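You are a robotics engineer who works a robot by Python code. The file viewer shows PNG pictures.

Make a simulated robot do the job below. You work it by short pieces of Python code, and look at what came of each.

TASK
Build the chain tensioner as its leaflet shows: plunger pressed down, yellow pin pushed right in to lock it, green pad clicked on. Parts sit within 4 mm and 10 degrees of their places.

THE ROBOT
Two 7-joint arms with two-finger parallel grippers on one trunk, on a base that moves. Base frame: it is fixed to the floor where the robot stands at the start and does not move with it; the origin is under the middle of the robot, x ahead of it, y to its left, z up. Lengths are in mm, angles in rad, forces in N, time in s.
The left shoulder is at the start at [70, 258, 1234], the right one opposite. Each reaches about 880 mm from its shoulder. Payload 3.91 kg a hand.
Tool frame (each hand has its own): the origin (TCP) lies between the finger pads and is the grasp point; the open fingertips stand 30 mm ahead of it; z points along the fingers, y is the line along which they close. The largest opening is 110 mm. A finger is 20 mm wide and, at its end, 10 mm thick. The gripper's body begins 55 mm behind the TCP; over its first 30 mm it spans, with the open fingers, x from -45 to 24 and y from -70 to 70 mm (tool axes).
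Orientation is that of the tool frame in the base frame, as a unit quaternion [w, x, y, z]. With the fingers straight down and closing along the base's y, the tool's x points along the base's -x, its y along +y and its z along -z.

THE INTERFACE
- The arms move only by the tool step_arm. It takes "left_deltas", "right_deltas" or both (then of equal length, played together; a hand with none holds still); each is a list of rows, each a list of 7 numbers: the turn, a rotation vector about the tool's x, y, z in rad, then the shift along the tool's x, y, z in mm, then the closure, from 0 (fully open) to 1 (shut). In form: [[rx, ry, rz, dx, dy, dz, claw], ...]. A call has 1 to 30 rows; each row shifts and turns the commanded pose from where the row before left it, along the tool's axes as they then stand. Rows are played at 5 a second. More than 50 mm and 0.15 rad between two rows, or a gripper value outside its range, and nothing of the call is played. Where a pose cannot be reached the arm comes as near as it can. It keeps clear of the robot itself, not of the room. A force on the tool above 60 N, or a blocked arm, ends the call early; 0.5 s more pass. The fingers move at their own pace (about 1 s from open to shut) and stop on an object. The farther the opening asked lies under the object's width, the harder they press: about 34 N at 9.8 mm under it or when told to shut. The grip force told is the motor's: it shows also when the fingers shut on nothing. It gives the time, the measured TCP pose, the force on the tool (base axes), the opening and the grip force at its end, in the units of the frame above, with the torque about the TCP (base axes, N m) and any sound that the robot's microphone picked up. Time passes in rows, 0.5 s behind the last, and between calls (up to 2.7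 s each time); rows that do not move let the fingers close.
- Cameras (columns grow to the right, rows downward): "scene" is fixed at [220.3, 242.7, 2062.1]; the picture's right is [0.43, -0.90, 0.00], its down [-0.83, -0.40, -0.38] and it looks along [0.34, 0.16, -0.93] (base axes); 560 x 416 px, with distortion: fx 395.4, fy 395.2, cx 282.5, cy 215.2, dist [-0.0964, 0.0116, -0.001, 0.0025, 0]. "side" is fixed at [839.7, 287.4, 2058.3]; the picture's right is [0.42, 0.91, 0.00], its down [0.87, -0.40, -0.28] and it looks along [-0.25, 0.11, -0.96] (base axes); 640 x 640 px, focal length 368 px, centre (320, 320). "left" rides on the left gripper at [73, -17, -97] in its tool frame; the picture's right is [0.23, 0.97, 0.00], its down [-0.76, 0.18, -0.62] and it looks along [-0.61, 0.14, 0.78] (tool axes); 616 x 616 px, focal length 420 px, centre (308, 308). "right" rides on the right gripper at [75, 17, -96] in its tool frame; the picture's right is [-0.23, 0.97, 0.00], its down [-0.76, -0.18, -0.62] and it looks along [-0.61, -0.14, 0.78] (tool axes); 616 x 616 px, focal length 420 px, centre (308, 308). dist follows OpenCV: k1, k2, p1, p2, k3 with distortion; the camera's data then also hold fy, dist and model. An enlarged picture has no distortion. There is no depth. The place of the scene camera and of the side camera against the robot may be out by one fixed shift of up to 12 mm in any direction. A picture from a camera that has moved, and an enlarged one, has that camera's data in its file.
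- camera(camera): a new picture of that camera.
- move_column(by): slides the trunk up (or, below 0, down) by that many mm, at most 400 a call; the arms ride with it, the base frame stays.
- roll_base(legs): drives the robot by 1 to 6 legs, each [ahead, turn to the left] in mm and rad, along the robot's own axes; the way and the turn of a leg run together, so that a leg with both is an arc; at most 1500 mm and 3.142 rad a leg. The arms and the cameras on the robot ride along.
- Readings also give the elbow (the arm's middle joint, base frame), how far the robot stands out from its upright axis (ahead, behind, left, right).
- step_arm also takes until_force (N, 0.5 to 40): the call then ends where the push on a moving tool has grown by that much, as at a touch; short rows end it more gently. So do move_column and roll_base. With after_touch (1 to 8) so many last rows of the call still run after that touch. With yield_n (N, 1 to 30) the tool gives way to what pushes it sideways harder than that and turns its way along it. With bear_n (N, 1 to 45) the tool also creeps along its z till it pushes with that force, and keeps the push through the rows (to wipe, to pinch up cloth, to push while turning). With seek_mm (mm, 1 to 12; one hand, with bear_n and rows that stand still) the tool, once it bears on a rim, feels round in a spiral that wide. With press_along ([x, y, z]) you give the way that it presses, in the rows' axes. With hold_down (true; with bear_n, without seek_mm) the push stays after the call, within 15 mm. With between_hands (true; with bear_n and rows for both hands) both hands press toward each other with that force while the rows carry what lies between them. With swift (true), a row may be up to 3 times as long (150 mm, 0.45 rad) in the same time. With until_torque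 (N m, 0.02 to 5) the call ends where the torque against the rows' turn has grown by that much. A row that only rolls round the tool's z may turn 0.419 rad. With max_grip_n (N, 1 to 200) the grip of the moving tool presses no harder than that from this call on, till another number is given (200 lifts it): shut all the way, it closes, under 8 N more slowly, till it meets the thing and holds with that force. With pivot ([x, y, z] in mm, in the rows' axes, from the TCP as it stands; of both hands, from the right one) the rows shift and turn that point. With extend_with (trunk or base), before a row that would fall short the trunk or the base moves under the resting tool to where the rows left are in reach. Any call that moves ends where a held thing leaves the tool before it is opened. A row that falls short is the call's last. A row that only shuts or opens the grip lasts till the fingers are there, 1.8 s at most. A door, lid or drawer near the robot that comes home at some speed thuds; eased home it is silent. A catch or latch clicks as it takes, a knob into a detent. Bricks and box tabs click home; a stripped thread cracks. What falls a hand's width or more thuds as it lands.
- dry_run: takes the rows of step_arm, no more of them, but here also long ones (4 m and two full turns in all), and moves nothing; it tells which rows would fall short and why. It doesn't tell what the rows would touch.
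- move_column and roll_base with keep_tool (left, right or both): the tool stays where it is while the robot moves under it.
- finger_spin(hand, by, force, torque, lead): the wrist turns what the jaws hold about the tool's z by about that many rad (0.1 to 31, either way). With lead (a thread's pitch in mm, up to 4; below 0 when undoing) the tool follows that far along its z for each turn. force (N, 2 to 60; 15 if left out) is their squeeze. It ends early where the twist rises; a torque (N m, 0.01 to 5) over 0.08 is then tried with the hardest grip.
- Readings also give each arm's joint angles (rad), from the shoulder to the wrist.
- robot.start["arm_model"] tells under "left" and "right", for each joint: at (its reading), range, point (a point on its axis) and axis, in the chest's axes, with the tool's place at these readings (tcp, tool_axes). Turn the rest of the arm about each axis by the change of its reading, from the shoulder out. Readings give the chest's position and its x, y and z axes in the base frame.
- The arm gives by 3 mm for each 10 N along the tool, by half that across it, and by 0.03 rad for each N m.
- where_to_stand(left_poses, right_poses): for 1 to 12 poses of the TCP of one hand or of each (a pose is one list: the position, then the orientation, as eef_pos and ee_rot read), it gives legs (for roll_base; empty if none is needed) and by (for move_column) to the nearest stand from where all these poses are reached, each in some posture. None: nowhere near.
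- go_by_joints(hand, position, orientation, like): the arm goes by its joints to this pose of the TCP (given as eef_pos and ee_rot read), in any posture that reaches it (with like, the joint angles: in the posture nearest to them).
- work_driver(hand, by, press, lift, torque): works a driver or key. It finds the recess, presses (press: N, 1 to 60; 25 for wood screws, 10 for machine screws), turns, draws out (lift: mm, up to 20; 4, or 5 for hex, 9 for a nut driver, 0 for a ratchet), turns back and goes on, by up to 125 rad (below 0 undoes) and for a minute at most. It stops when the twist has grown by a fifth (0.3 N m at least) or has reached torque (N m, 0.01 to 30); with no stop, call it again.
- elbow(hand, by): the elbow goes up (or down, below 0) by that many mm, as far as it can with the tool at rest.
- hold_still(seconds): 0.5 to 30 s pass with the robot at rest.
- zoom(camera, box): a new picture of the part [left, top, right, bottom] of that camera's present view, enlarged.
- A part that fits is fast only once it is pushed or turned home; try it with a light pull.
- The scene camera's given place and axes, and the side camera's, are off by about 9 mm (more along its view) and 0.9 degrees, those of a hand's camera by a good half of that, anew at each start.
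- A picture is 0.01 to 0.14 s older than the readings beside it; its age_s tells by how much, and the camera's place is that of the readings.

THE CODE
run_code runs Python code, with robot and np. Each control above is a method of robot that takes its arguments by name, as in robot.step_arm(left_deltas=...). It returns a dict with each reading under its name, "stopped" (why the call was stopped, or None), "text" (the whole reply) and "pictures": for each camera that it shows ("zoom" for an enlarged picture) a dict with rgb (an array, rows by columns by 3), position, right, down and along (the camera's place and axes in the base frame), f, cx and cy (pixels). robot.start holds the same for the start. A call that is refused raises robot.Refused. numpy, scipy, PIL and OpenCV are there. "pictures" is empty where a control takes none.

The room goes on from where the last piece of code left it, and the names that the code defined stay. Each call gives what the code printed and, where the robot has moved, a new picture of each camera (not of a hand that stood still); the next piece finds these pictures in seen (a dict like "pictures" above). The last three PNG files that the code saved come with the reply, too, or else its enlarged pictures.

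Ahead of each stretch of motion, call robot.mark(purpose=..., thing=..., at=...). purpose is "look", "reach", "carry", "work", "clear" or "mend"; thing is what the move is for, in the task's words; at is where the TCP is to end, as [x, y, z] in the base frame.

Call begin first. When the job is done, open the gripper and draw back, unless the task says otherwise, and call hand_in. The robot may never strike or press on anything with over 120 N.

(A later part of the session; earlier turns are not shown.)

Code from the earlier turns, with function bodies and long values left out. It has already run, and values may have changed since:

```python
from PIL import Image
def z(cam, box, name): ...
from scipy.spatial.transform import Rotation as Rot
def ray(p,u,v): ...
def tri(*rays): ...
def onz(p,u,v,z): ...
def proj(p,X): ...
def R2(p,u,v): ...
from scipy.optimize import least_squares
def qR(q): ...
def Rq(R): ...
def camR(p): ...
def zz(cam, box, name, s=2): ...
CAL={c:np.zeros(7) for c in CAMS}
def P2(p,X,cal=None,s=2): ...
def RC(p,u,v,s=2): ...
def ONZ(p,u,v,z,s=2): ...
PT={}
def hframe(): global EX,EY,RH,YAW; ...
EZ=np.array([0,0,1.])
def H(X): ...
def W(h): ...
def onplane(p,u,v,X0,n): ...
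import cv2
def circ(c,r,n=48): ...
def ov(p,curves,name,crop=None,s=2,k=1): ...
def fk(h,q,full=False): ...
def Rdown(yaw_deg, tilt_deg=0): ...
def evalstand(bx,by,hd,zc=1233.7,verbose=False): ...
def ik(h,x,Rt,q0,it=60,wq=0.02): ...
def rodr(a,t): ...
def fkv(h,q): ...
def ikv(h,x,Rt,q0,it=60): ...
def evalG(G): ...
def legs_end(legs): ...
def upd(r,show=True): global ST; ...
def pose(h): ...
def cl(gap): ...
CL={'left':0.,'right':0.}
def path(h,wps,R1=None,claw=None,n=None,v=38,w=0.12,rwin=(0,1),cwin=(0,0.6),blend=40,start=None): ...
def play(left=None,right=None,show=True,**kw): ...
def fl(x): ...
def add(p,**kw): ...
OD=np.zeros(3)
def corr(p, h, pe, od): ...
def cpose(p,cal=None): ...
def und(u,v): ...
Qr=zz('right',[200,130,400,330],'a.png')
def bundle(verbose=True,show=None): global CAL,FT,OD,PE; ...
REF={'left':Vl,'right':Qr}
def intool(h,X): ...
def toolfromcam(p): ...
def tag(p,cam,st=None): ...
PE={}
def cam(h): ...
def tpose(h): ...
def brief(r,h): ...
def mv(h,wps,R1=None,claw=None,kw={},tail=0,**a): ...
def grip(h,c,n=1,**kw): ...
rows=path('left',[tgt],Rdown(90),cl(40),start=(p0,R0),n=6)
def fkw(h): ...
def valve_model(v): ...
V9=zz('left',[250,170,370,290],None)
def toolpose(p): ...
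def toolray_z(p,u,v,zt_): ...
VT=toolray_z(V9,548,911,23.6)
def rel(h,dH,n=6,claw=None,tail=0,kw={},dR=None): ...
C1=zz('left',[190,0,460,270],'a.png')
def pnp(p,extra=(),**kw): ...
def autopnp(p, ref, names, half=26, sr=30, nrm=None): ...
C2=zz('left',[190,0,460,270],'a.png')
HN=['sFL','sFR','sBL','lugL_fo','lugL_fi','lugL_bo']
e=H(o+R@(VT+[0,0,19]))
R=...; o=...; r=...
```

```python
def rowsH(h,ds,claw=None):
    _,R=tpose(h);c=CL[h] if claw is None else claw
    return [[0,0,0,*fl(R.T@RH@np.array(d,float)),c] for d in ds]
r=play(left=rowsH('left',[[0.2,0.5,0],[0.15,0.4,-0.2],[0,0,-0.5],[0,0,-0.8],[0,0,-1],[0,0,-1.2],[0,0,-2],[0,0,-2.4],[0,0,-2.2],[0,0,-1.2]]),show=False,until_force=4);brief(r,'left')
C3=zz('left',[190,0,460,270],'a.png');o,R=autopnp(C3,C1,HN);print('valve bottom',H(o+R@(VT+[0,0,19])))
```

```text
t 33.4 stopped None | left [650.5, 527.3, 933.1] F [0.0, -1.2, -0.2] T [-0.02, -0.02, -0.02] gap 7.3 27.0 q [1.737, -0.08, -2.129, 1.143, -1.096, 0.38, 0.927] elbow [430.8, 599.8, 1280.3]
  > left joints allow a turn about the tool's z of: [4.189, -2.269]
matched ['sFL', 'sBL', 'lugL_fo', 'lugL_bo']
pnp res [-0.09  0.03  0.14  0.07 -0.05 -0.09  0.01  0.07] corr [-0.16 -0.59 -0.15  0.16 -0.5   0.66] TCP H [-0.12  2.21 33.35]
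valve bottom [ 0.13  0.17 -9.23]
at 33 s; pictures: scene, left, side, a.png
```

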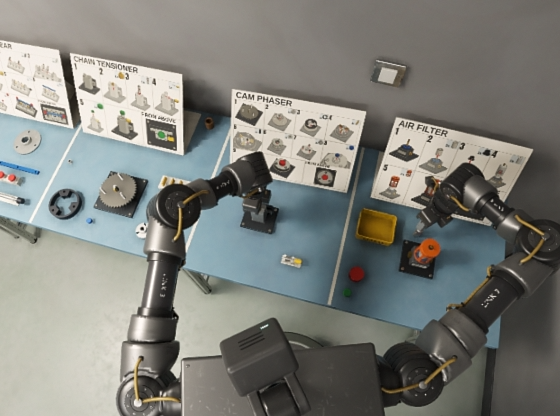

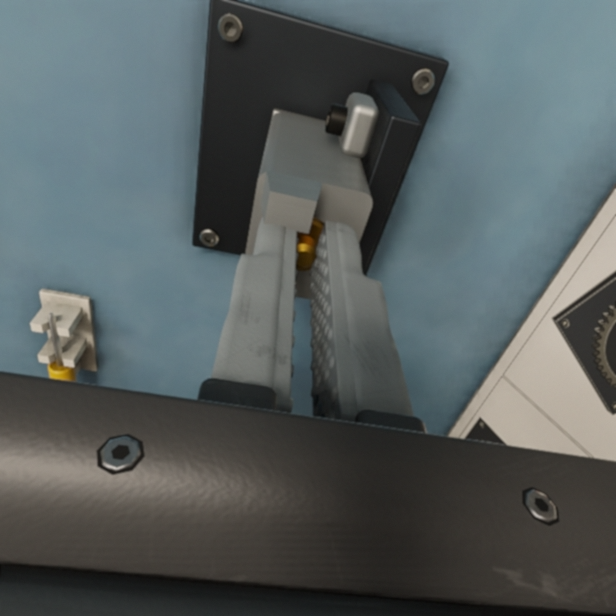

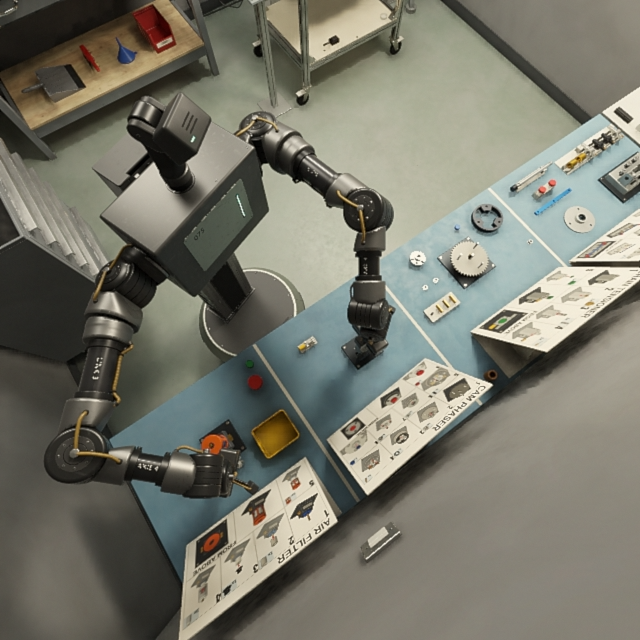

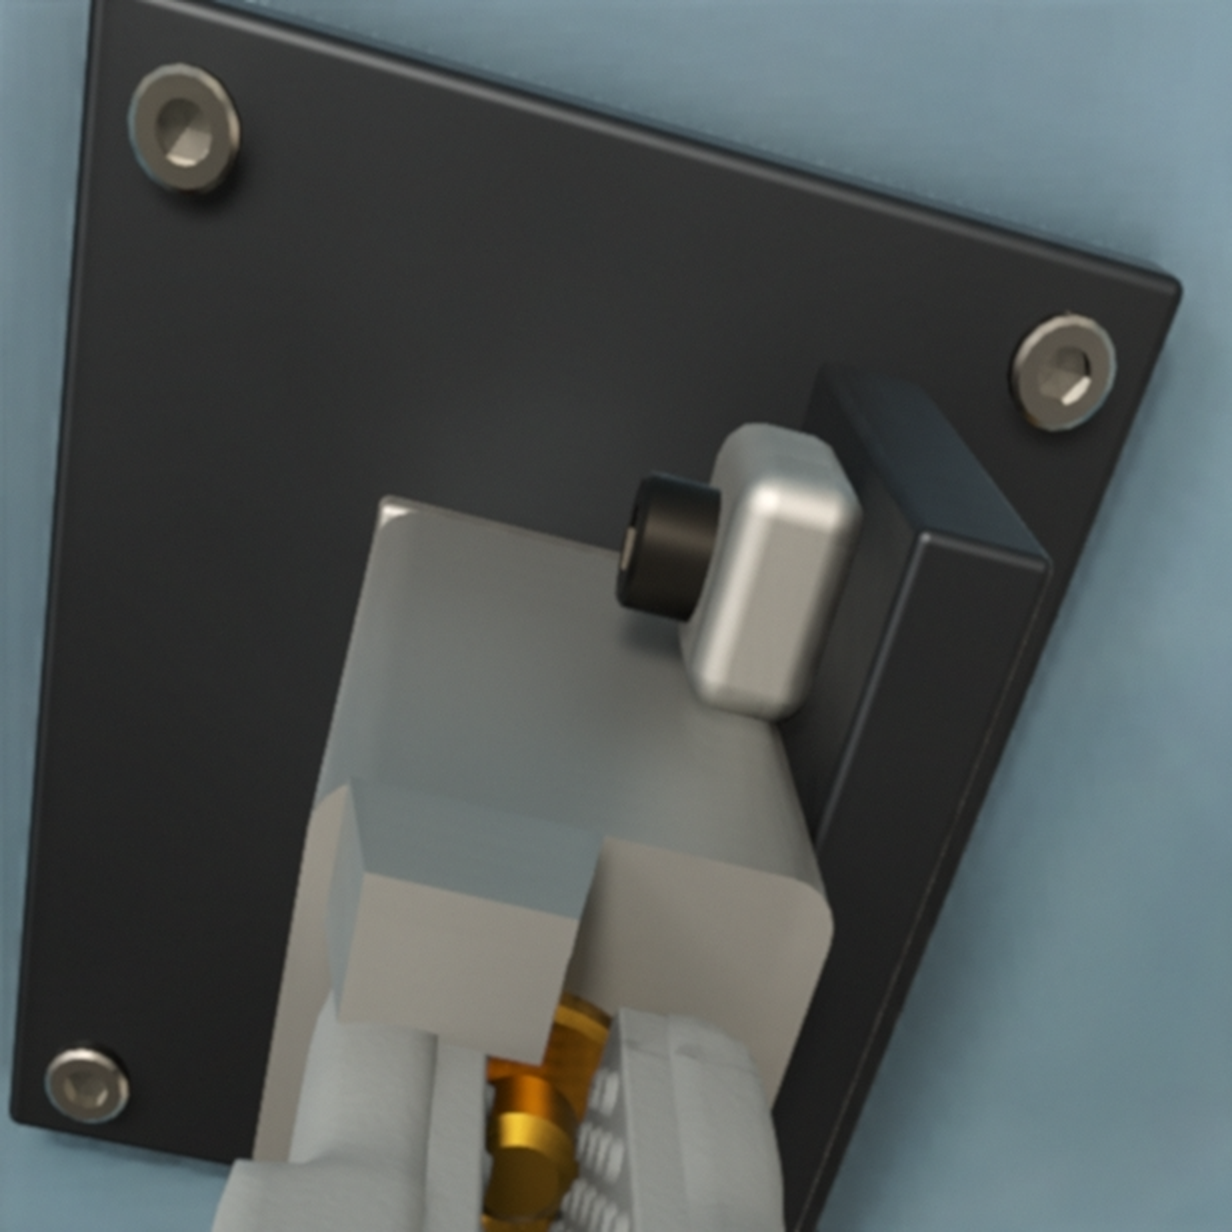

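```python
tgt=W([-100,165,140])
robot.mark(purpose='clear',thing='brass valve',at=fl(tgt))
r=grip('left',cl(18))
p0,_=tpose('left')
r=mv('left',[p0+RH@[0,-2,60],tgt],None,1.0,n=14,cwin=(0.4,1),blend=30)
D1=zz('side',[345,325,385,365],None)
D2=zz('scene',[238,192,286,228],None)
v=W([0,0,-11])
Image.fromarray(np.hstack([ov(D1,valve_model(v)[:4],None,[440,380,840,780],k=2),ov(D2,valve_model(v)[:4],None,[280,180,680,580],k=2)])).save('a.png')
```

```text
t 34.2 stopped None | left [650.5, 527.3, 933.1] F [2.4, -1.5, 0.0] T [-0.01, -0.03, 0.01] gap 18.1 0.1 q [1.737, -0.079, -2.129, 1.145, -1.096, 0.38, 0.927] elbow [430.2, 596.5, 1281.4]
  > left joints allow a turn about the tool's z of: [4.189, -2.269]
t 37.4 stopped None | left [522.0, 668.8, 1041.4] F [0.8, -0.2, 0.8] T [0.04, -0.01, -0.01] gap 0.2 12.9 q [2.019, 0.422, -2.115, 1.669, -1.175, 0.374, 0.867] elbow [295.7, 732.2, 1374.1]
  > left joints allow a turn about the tool's z of: [4.014, -2.094]
at 37 s; pictures: scene, left, side, a.png
```

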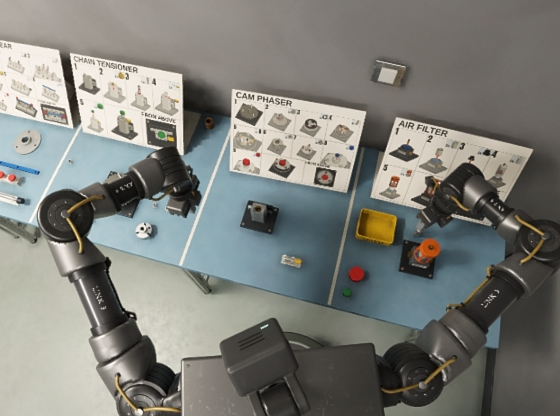

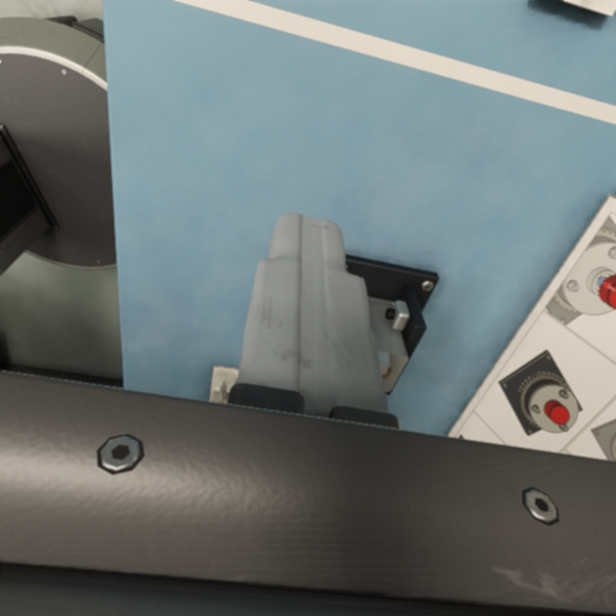

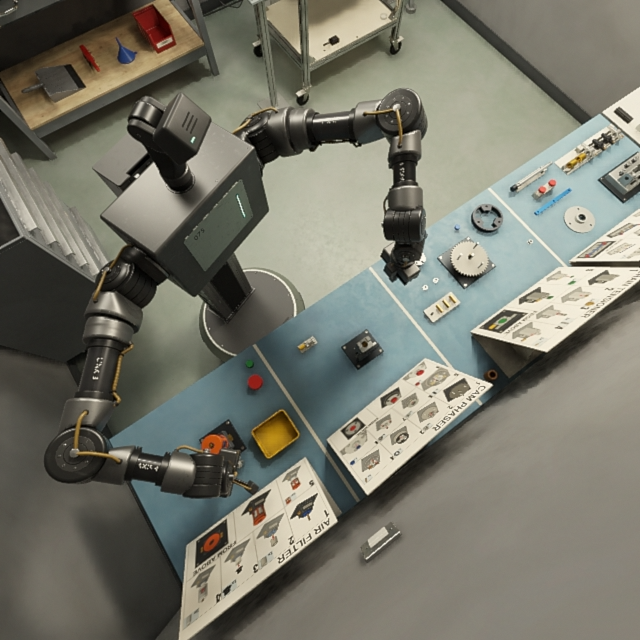

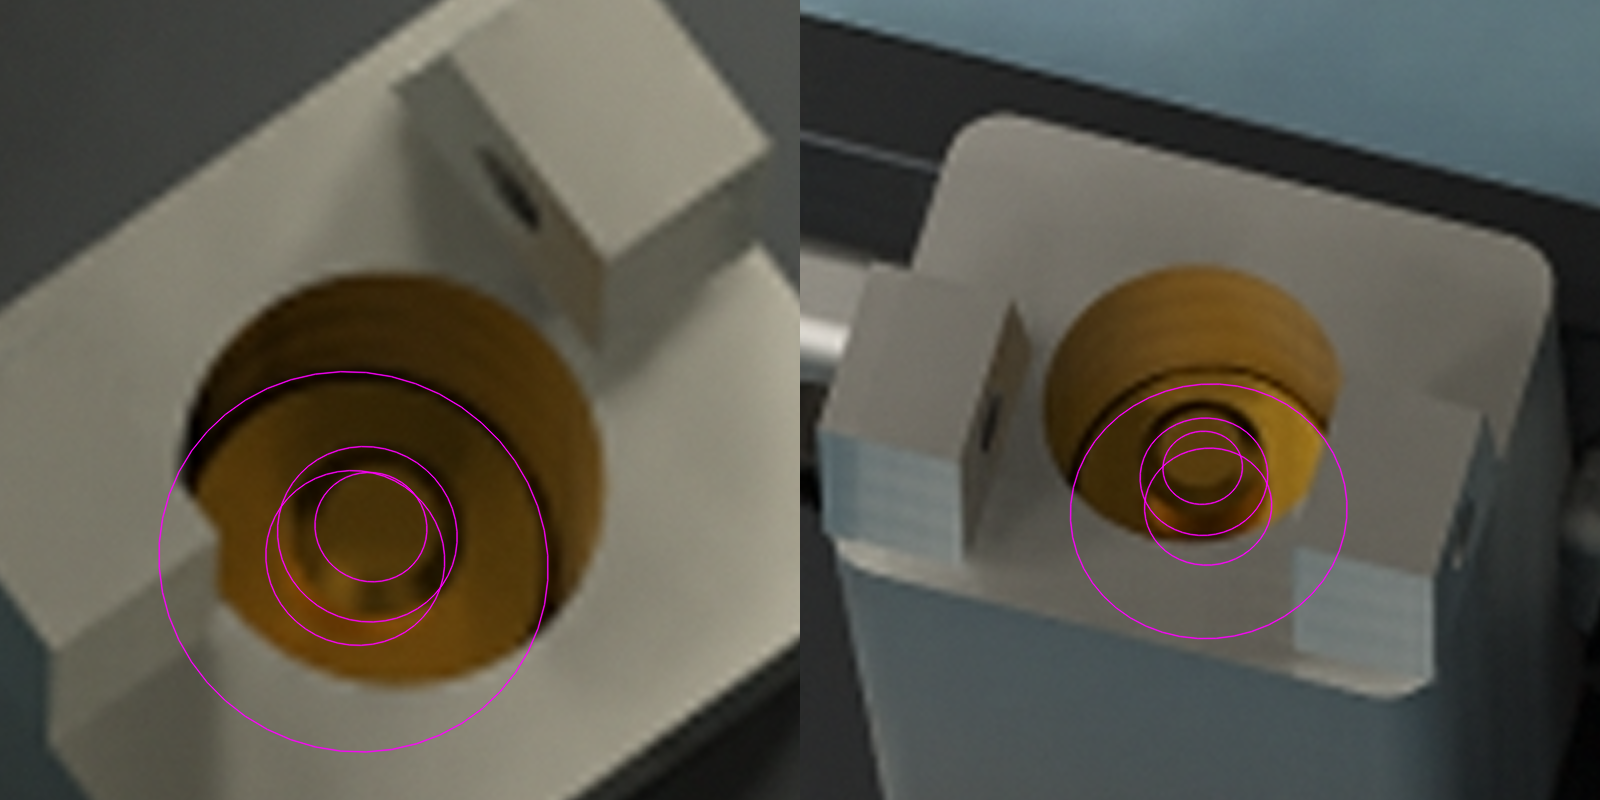

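```python
Q4=zz('right',[135,110,395,370],None);o,R=autopnp(Q4,Qr,['plunger','fBL','fBR'],half=45)
tgt=PT['plunger']+[0,0,12.5]
robot.mark(purpose='reach',thing='plunger',at=fl(tgt))
r=mv('right',[tgt+[0,0,25],tgt],Rdown(45),None,n=10,tail=1)
def pl_model(g,ax=EZ): return [circ(g,4.8),circ(g-1.2*ax,6),circ(g-6*ax,6),circ(g-6.8*ax,10),circ(g-20*ax,10),circ(g-28*ax,10),circ(g-53*ax,10),circ(g-61*ax,10)]
Q5=zz('right',[135,110,395,370],None);o,R=autopnp(Q5,Qr,['plunger','fBL','fBR'],half=60)
print(intool('right',PT['plunger']))
ov(Q5,pl_model(PT['plunger']),'a.png');
```

```text
matched ['plunger', 'fBL', 'fBR']
pnp res [ 0.01  0.15  0.22 -0.29 -0.15  0.1 ] corr [-0.51 -1.17 -1.19  0.52 -0.73 -0.35] TCP H [  76.52 -525.04   46.34]
t 39.7 stopped None | right [820.7, 27.5, 891.0] F [0.5, 0.5, 0.6] T [-0.05, 0.02, -0.03] gap 44.9 0.2 q [1.754, 1.012, -2.169, 1.623, -1.121, 0.077, -1.414] elbow [693.1, -146.1, 1258.1]
  > right joints allow a turn about the tool's z of: [4.538, -1.571]
matched ['plunger']
pnp res [-0.02  0.07] corr [-0.03  0.07 -0.   -0.91 -0.36  0.56] TCP H [  72.71 -521.87   -6.8 ]
[ 0.35  0.96 11.39]
at 40 s; pictures: scene, right, side, a.png
```

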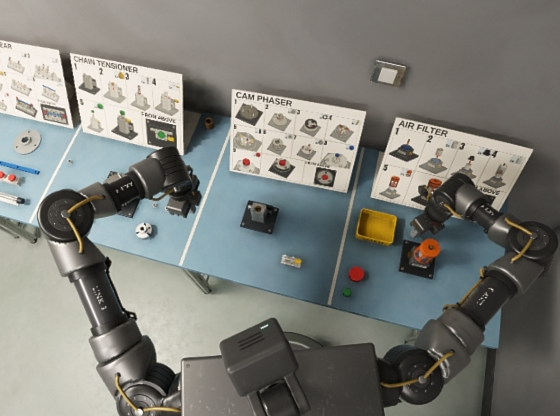

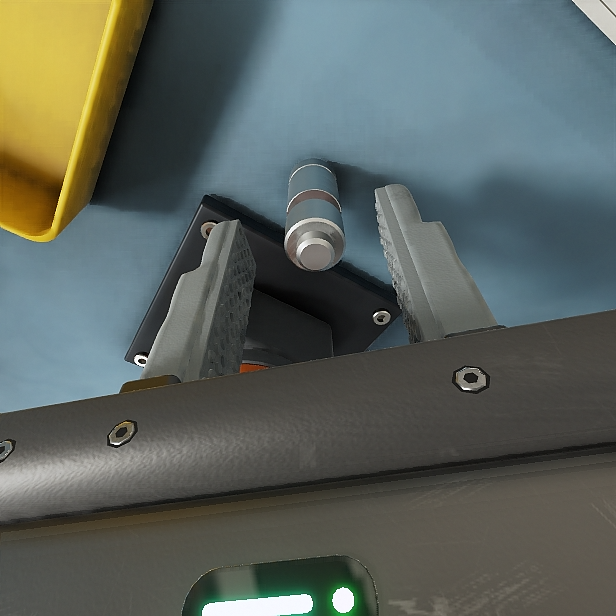

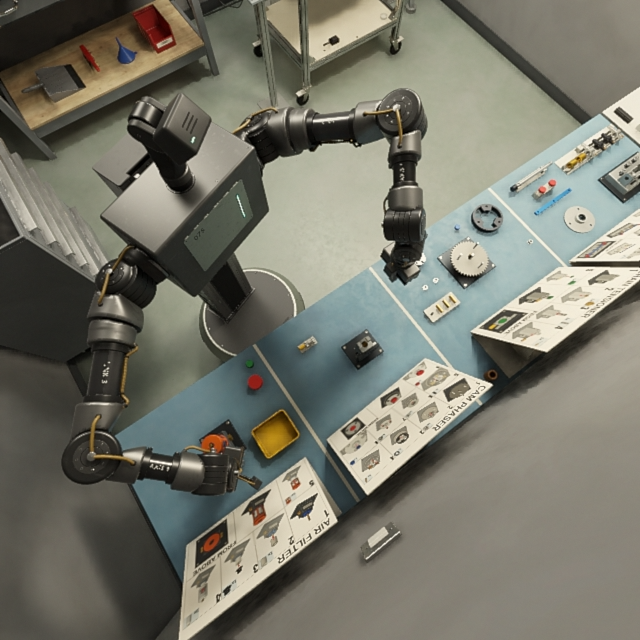

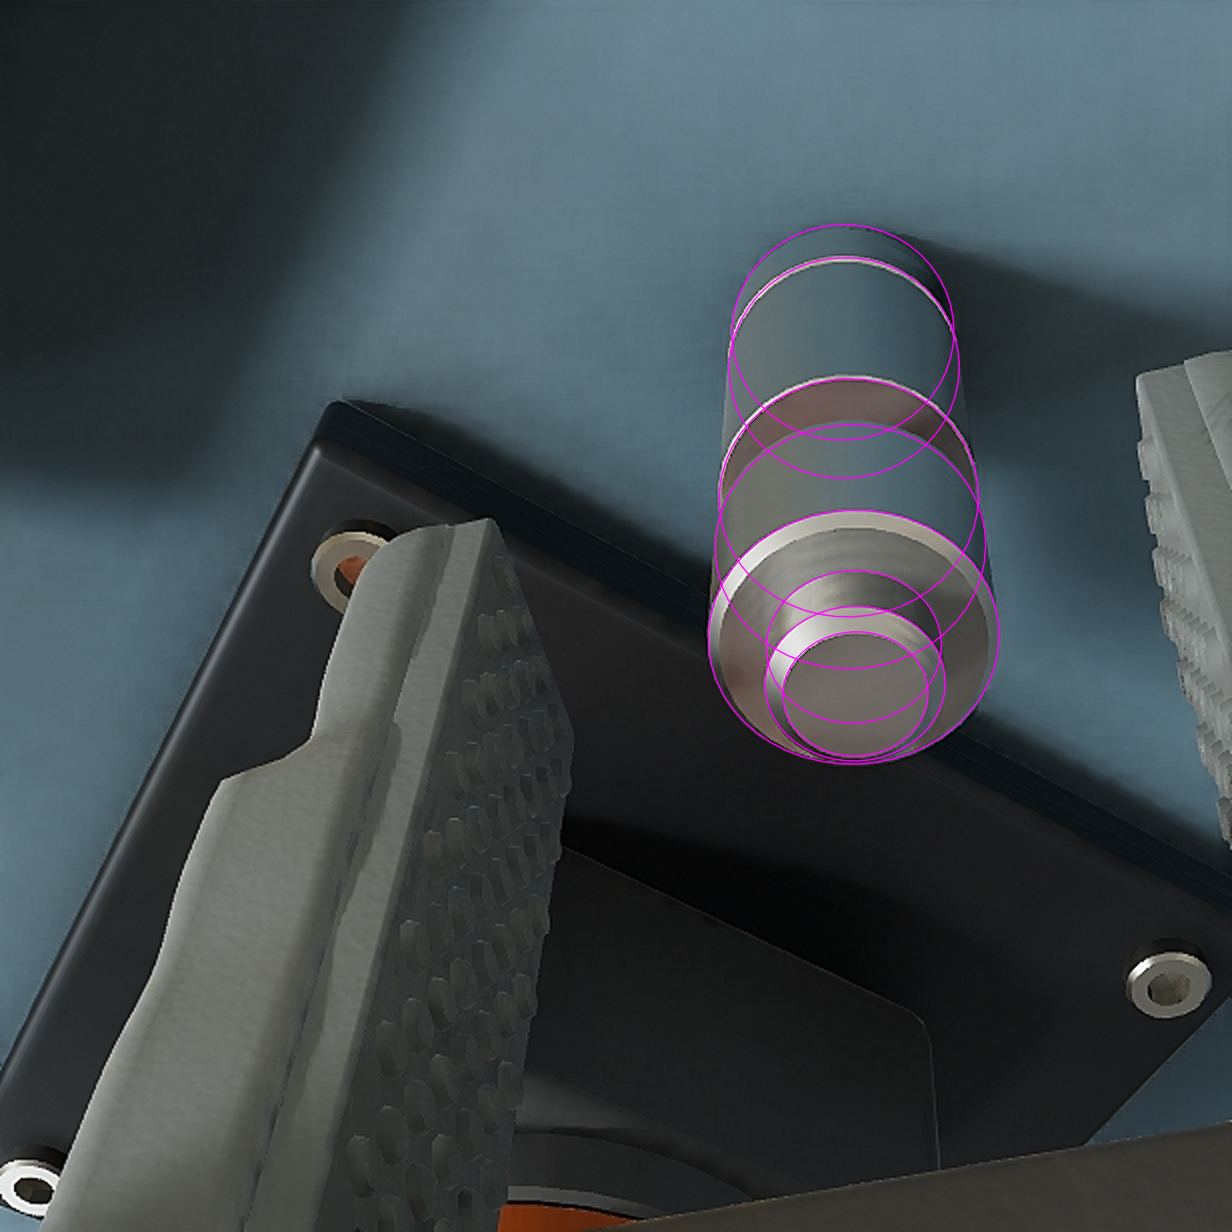

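```python
r=play(right=[[0,0,0,0,0.3,0,cl(34)],[0,0,0,0,0.3,0,cl(26)],[0,0,0,0,0,0,1.0]],show=False,max_grip_n=25);brief(r,'right')
Q6=zz('right',[135,110,395,370],None);o,R=pnp(Q6,fBR=(1169,985),fFL=(34,1189))
ov(Q6,pl_model(PT['plunger']),'a.png');print(intool('right',PT['plunger']))
tgt=W([0,0,97])
rows=path('right',[o+[0,0,95],W([8,-60,110]),tgt],Rdown(85),None,start=(o,R),n=26,rwin=(0.12,0.95),blend=45)
print(robot.dry_run(right_deltas=rows)['text'])
```

```text
t 41.6 stopped None | right [821.6, 26.2, 892.8] F [0.1, 0.3, 0.7] T [-0.01, -0.01, -0.03] gap 19.1 19.8 q [1.754, 1.012, -2.168, 1.62, -1.124, 0.079, -1.417] elbow [693.1, -146.1, 1258.1]
  > right joints allow a turn about the tool's z of: [4.538, -1.571]
pnp res [-0.17  0.22  0.11 -0.26] corr [-0.57 -1.33 -1.37 -0.71  0.11 -0.81] TCP H [  72.46 -522.19   -7.79]
[ 0.78  0.88 10.41]
every row is in reach
at 42 s; pictures: scene, right, side, a.png
```

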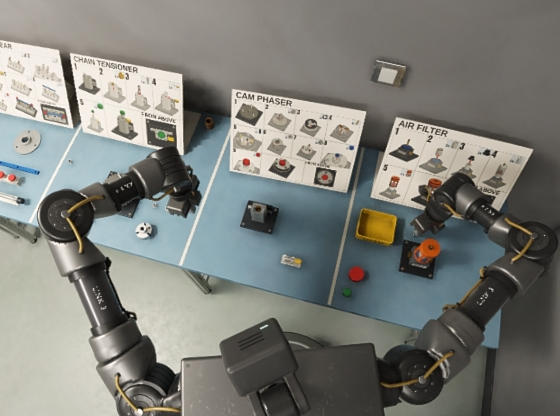

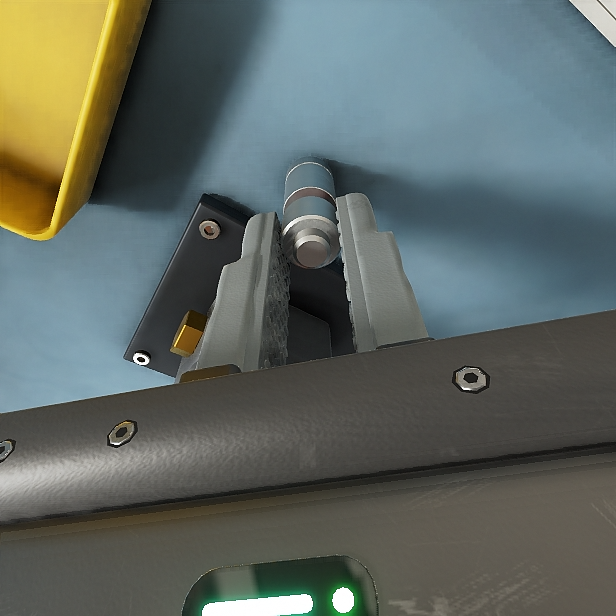

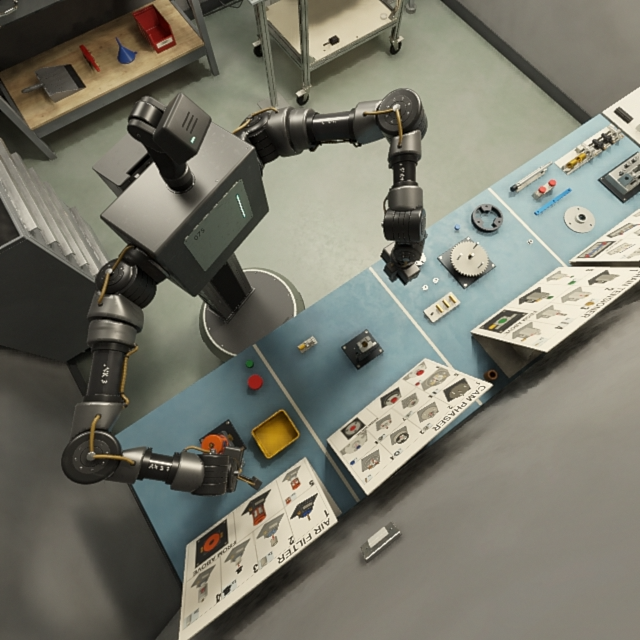

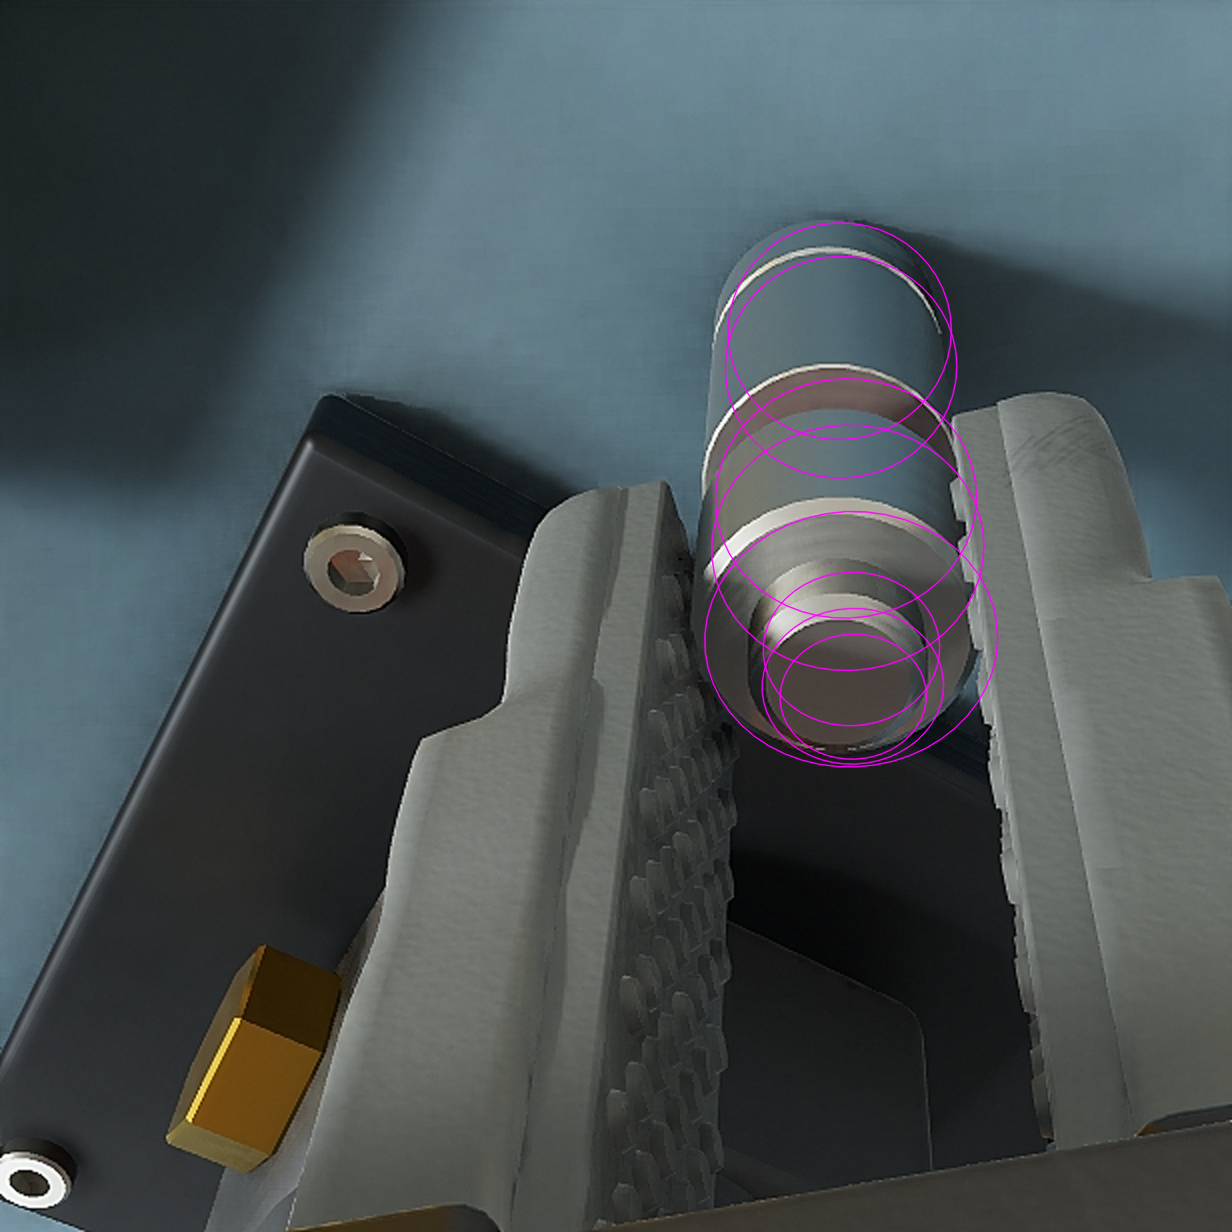

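```python
tgt=W([0,-1.5,95])
robot.mark(purpose='carry',thing='plunger',at=fl(tgt))
r=mv('right',[o+[0,0,95],W([8,-60,110]),tgt],Rdown(85),None,n=26,rwin=(0.12,0.95),blend=45,tail=1)
E1=zz('right',[170,0,450,280],'a.png')
for n in ['sFL','sFR','sBL','sBR','lugL_fo','lugL_fi','lugL_bo','lugL_bi']: print(n,P2(E1,PT[n]))
E2=zz('scene',[238,188,286,224],'b.png')
E3=zz('left',[340,310,450,420],'c.png')
```

```text
t 47.3 stopped None | right [648.8, 523.8, 998.8] F [0.1, -0.5, -0.5] T [-0.01, 0.02, 0.0] gap 19.1 20.5 q [1.829, -0.243, -2.093, 0.983, -1.204, 0.524, -1.461] elbow [590.1, 289.5, 1314.3]
  > right joints allow a turn about the tool's z of: [4.538, -1.92]
sFL [212.36 263.03]
sFR [467.73 909.69]
sBL [813.92  29.6 ]
sBR [962.98 756.96]
lugL_fo [422.74 578.64]
lugL_fi [461.16 676.94]
lugL_bo [549.44 533.52]
lugL_bi [583.51 635.1 ]
at 47 s; pictures: scene, right, side, a.png, b.png, c.png
```

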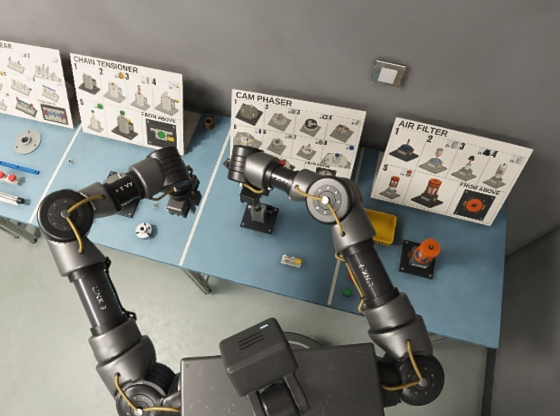

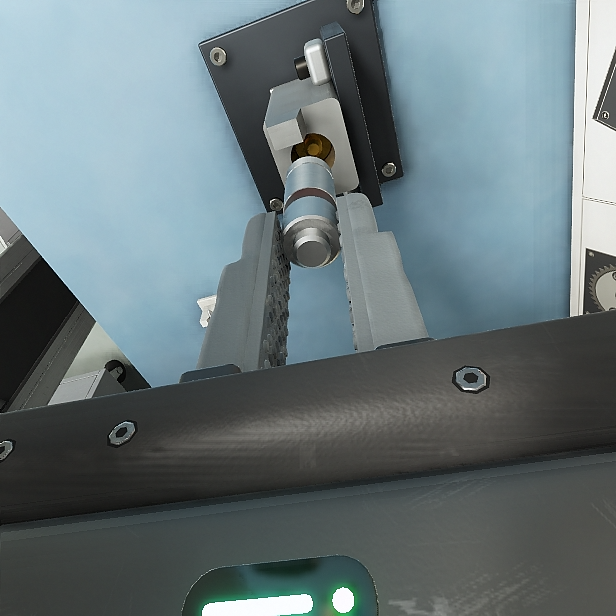

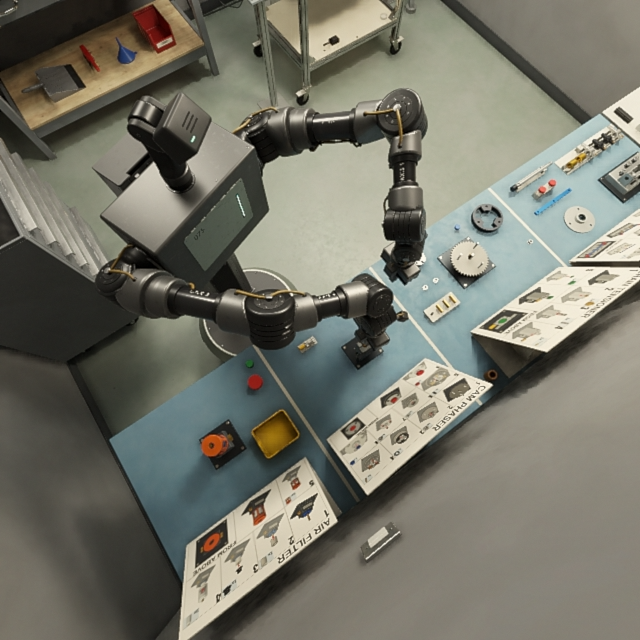

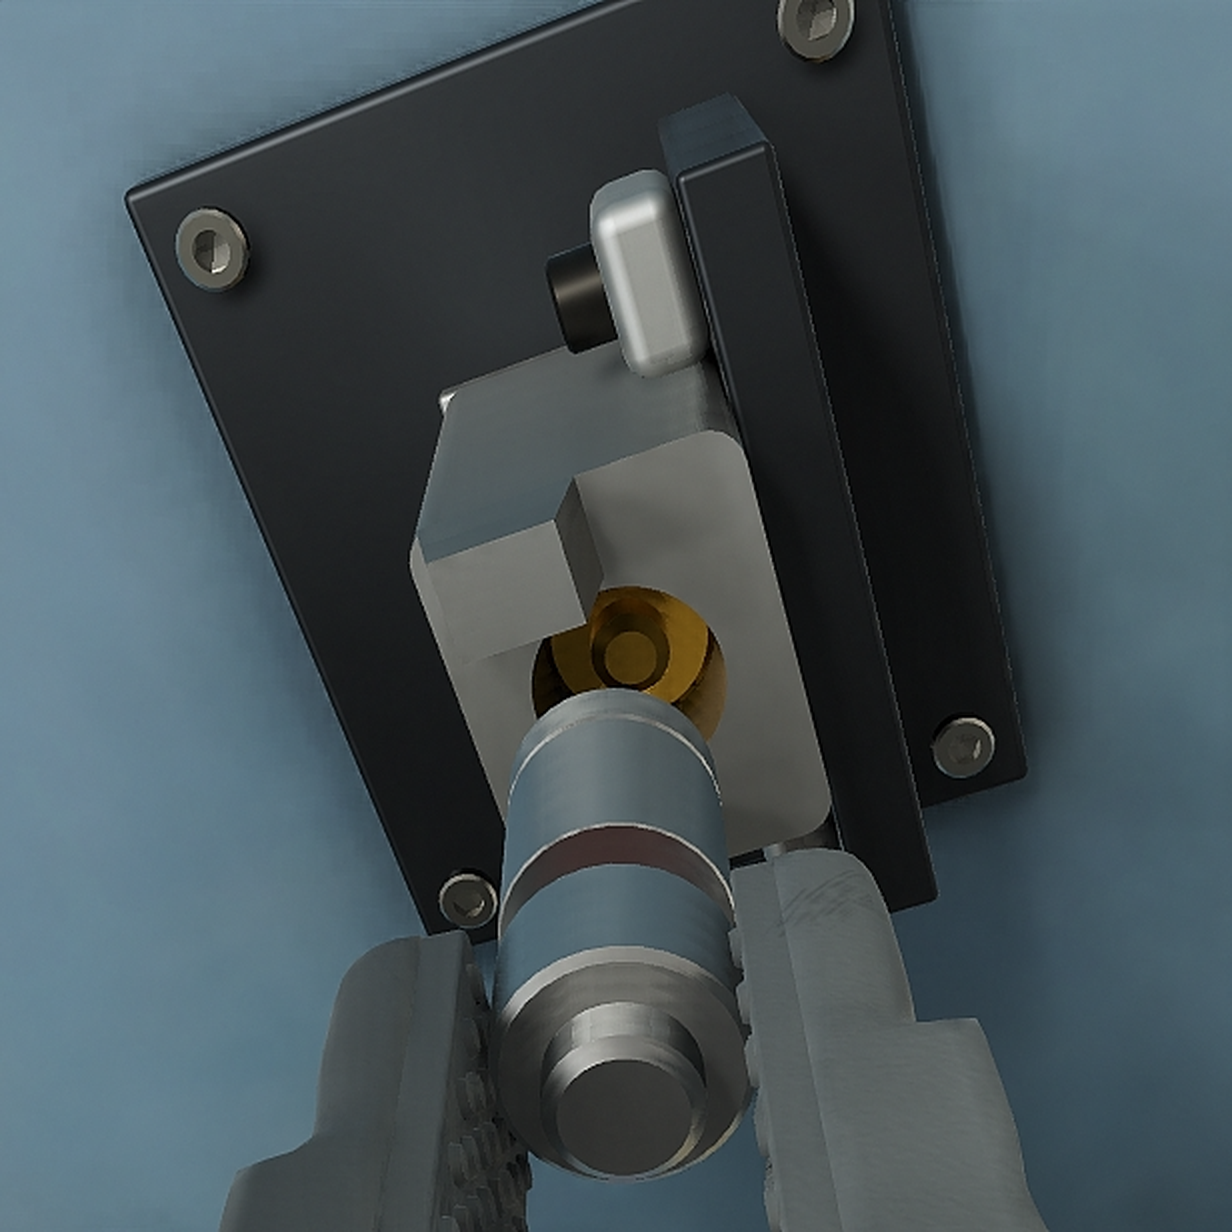

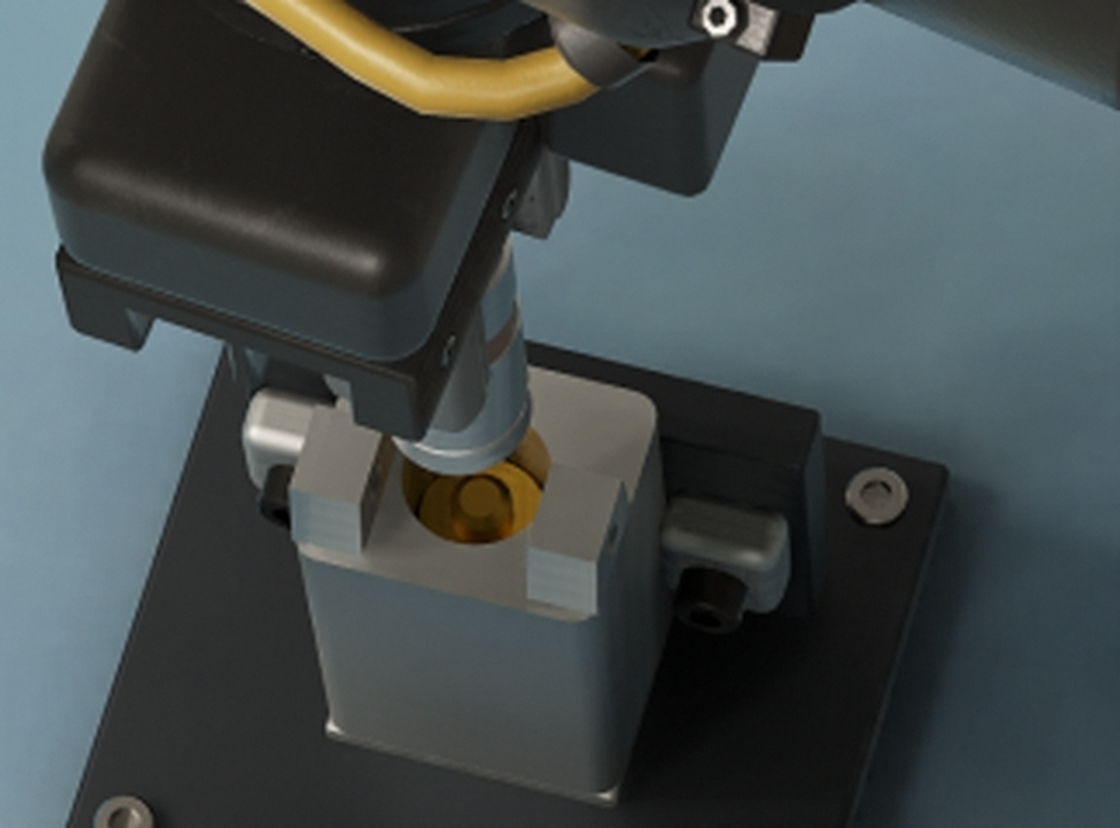

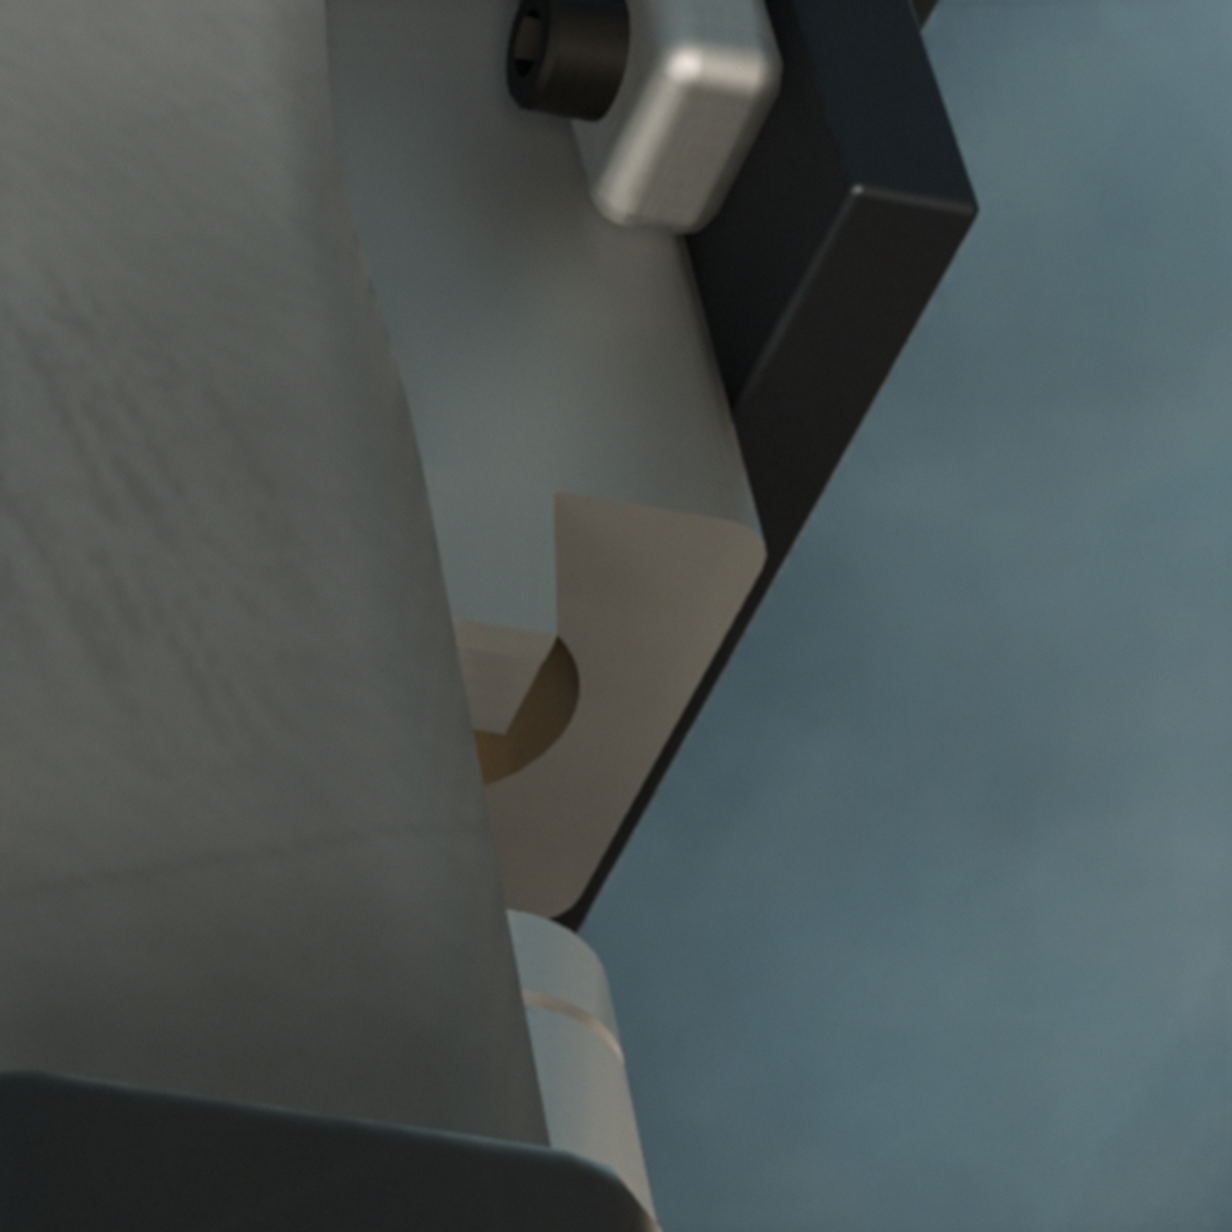

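```python
add(E1,sFL=(212,249),sBL=(816,17),sFR=(468,901),sBR=(964,747),lugL_fo=(425,564),lugL_bo=(553,519),lugL_bi=(587,623))
bundle(False);REF['right']=E1;o,R=toolpose(E1);print(H(o),Rot.from_matrix(Rdown(85).T@R).as_rotvec()*1000,PE[('right',tuple(E1['T']['right'][0]))])
def ringres(p,c,ax,rad,uvs):
    return [np.linalg.norm(onplane(p,u,v,c,ax)-c)-rad for u,v in uvs]
def res(x):
    g=x[:3];ax=np.array([x[3],x[4],1]);ax=ax/np.linalg.norm(ax)
    r=list((P2(E1,g)-[623,1117])/13)
    r+=ringres(E1,g-53*ax,ax,9.85,[(618,711),(560,729),(520,775),(680,735),(715,780)])
    r+=ringres(E1,g-28*ax,ax,10.05,[(620,824),(560,838),(515,880),(690,848)])
    r+=ringres(E2,g-53*ax,ax,9.85,[(460,451),(500,440),(525,415)])
    return r
s=least_squares(res,[*(o+R@[1.5,0,10.6]),0,0]);g=s.x[:3];ax=np.array([*s.x[3:],1]);print(s.fun)
PLT=(g-o)@R;PLB=(g-61*ax-o)@R;print(PLT,PLB,H(g),H(g-61*ax))
Image.fromarray(np.hstack([ov(E1,pl_model(g,ax),None,[450,640,800,1200],k=2),ov(E2,pl_model(g,ax)[4:],None,[360,240,560,520],k=4)])).save('a.png')
```

```text
[ -2.48  -1.12 100.22] [-4.69  2.43 -5.86] [-0.   -0.    0.   -0.45 -0.83  0.21]
[-0.05  0.07  0.25  0.09  0.05 -0.11 -0.09  0.    0.04 -0.03 -0.23 -0.34
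  0.02  0.32]
[ 1.13 -0.18 12.17] [ 1.22  0.25 73.17] [-2.51  0.05 88.05] [-1.77  0.22 27.05]
at 47 s; pictures: a.png
```

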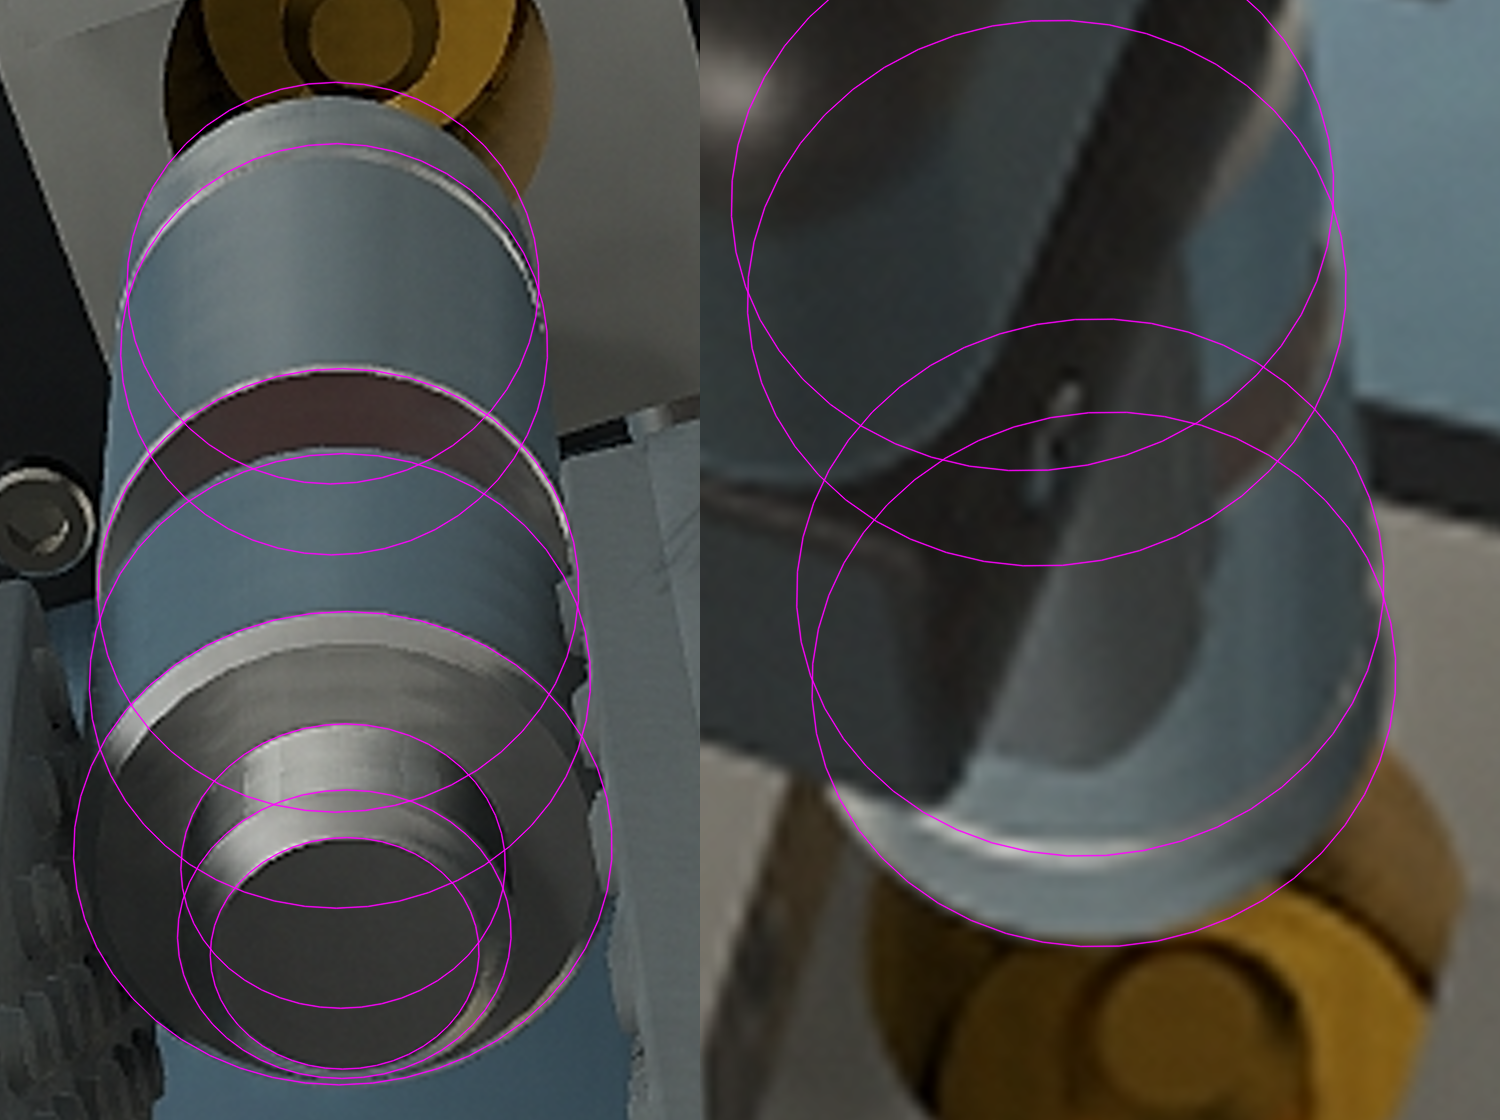

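```python
robot.mark(purpose='carry',thing='plunger',at=fl(W([0,-1.2,57])))
r=rel('right',[1.9,-0.2,-18],n=7,kw=dict(until_force=4),dR=[0.007,-0.002,0],tail=1)
HR=['sFL','sFR','sBR','lugL_fo','lugL_bo']
E4=zz('right',[170,0,450,280],'a.png');o,R=autopnp(E4,E1,HR);print(H(o+R@PLT),H(o+R@PLB))
```

```text
t 49.3 stopped None | right [650.5, 523.8, 980.1] F [0.4, -0.7, -1.2] T [-0.01, -0.02, -0.01] gap 19.1 20.3 q [1.792, -0.246, -2.114, 0.96, -1.185, 0.517, -1.47] elbow [591.1, 288.8, 1297.7]
  > right joints allow a turn about the tool's z of: [4.712, -1.92]
matched ['sFL', 'sBR', 'lugL_fo', 'lugL_bo']
pnp res [ 0.94 -0.09 -0.06 -0.34 -2.32  1.57  1.61 -1.17] corr [ 0.51 -3.69  1.02 -0.33 -0.73  0.84] TCP H [-0.45 -2.71 80.72]
[-0.57 -1.56 68.55] [-0.35 -1.48  7.55]
at 49 s; pictures: scene, right, side, a.png
```

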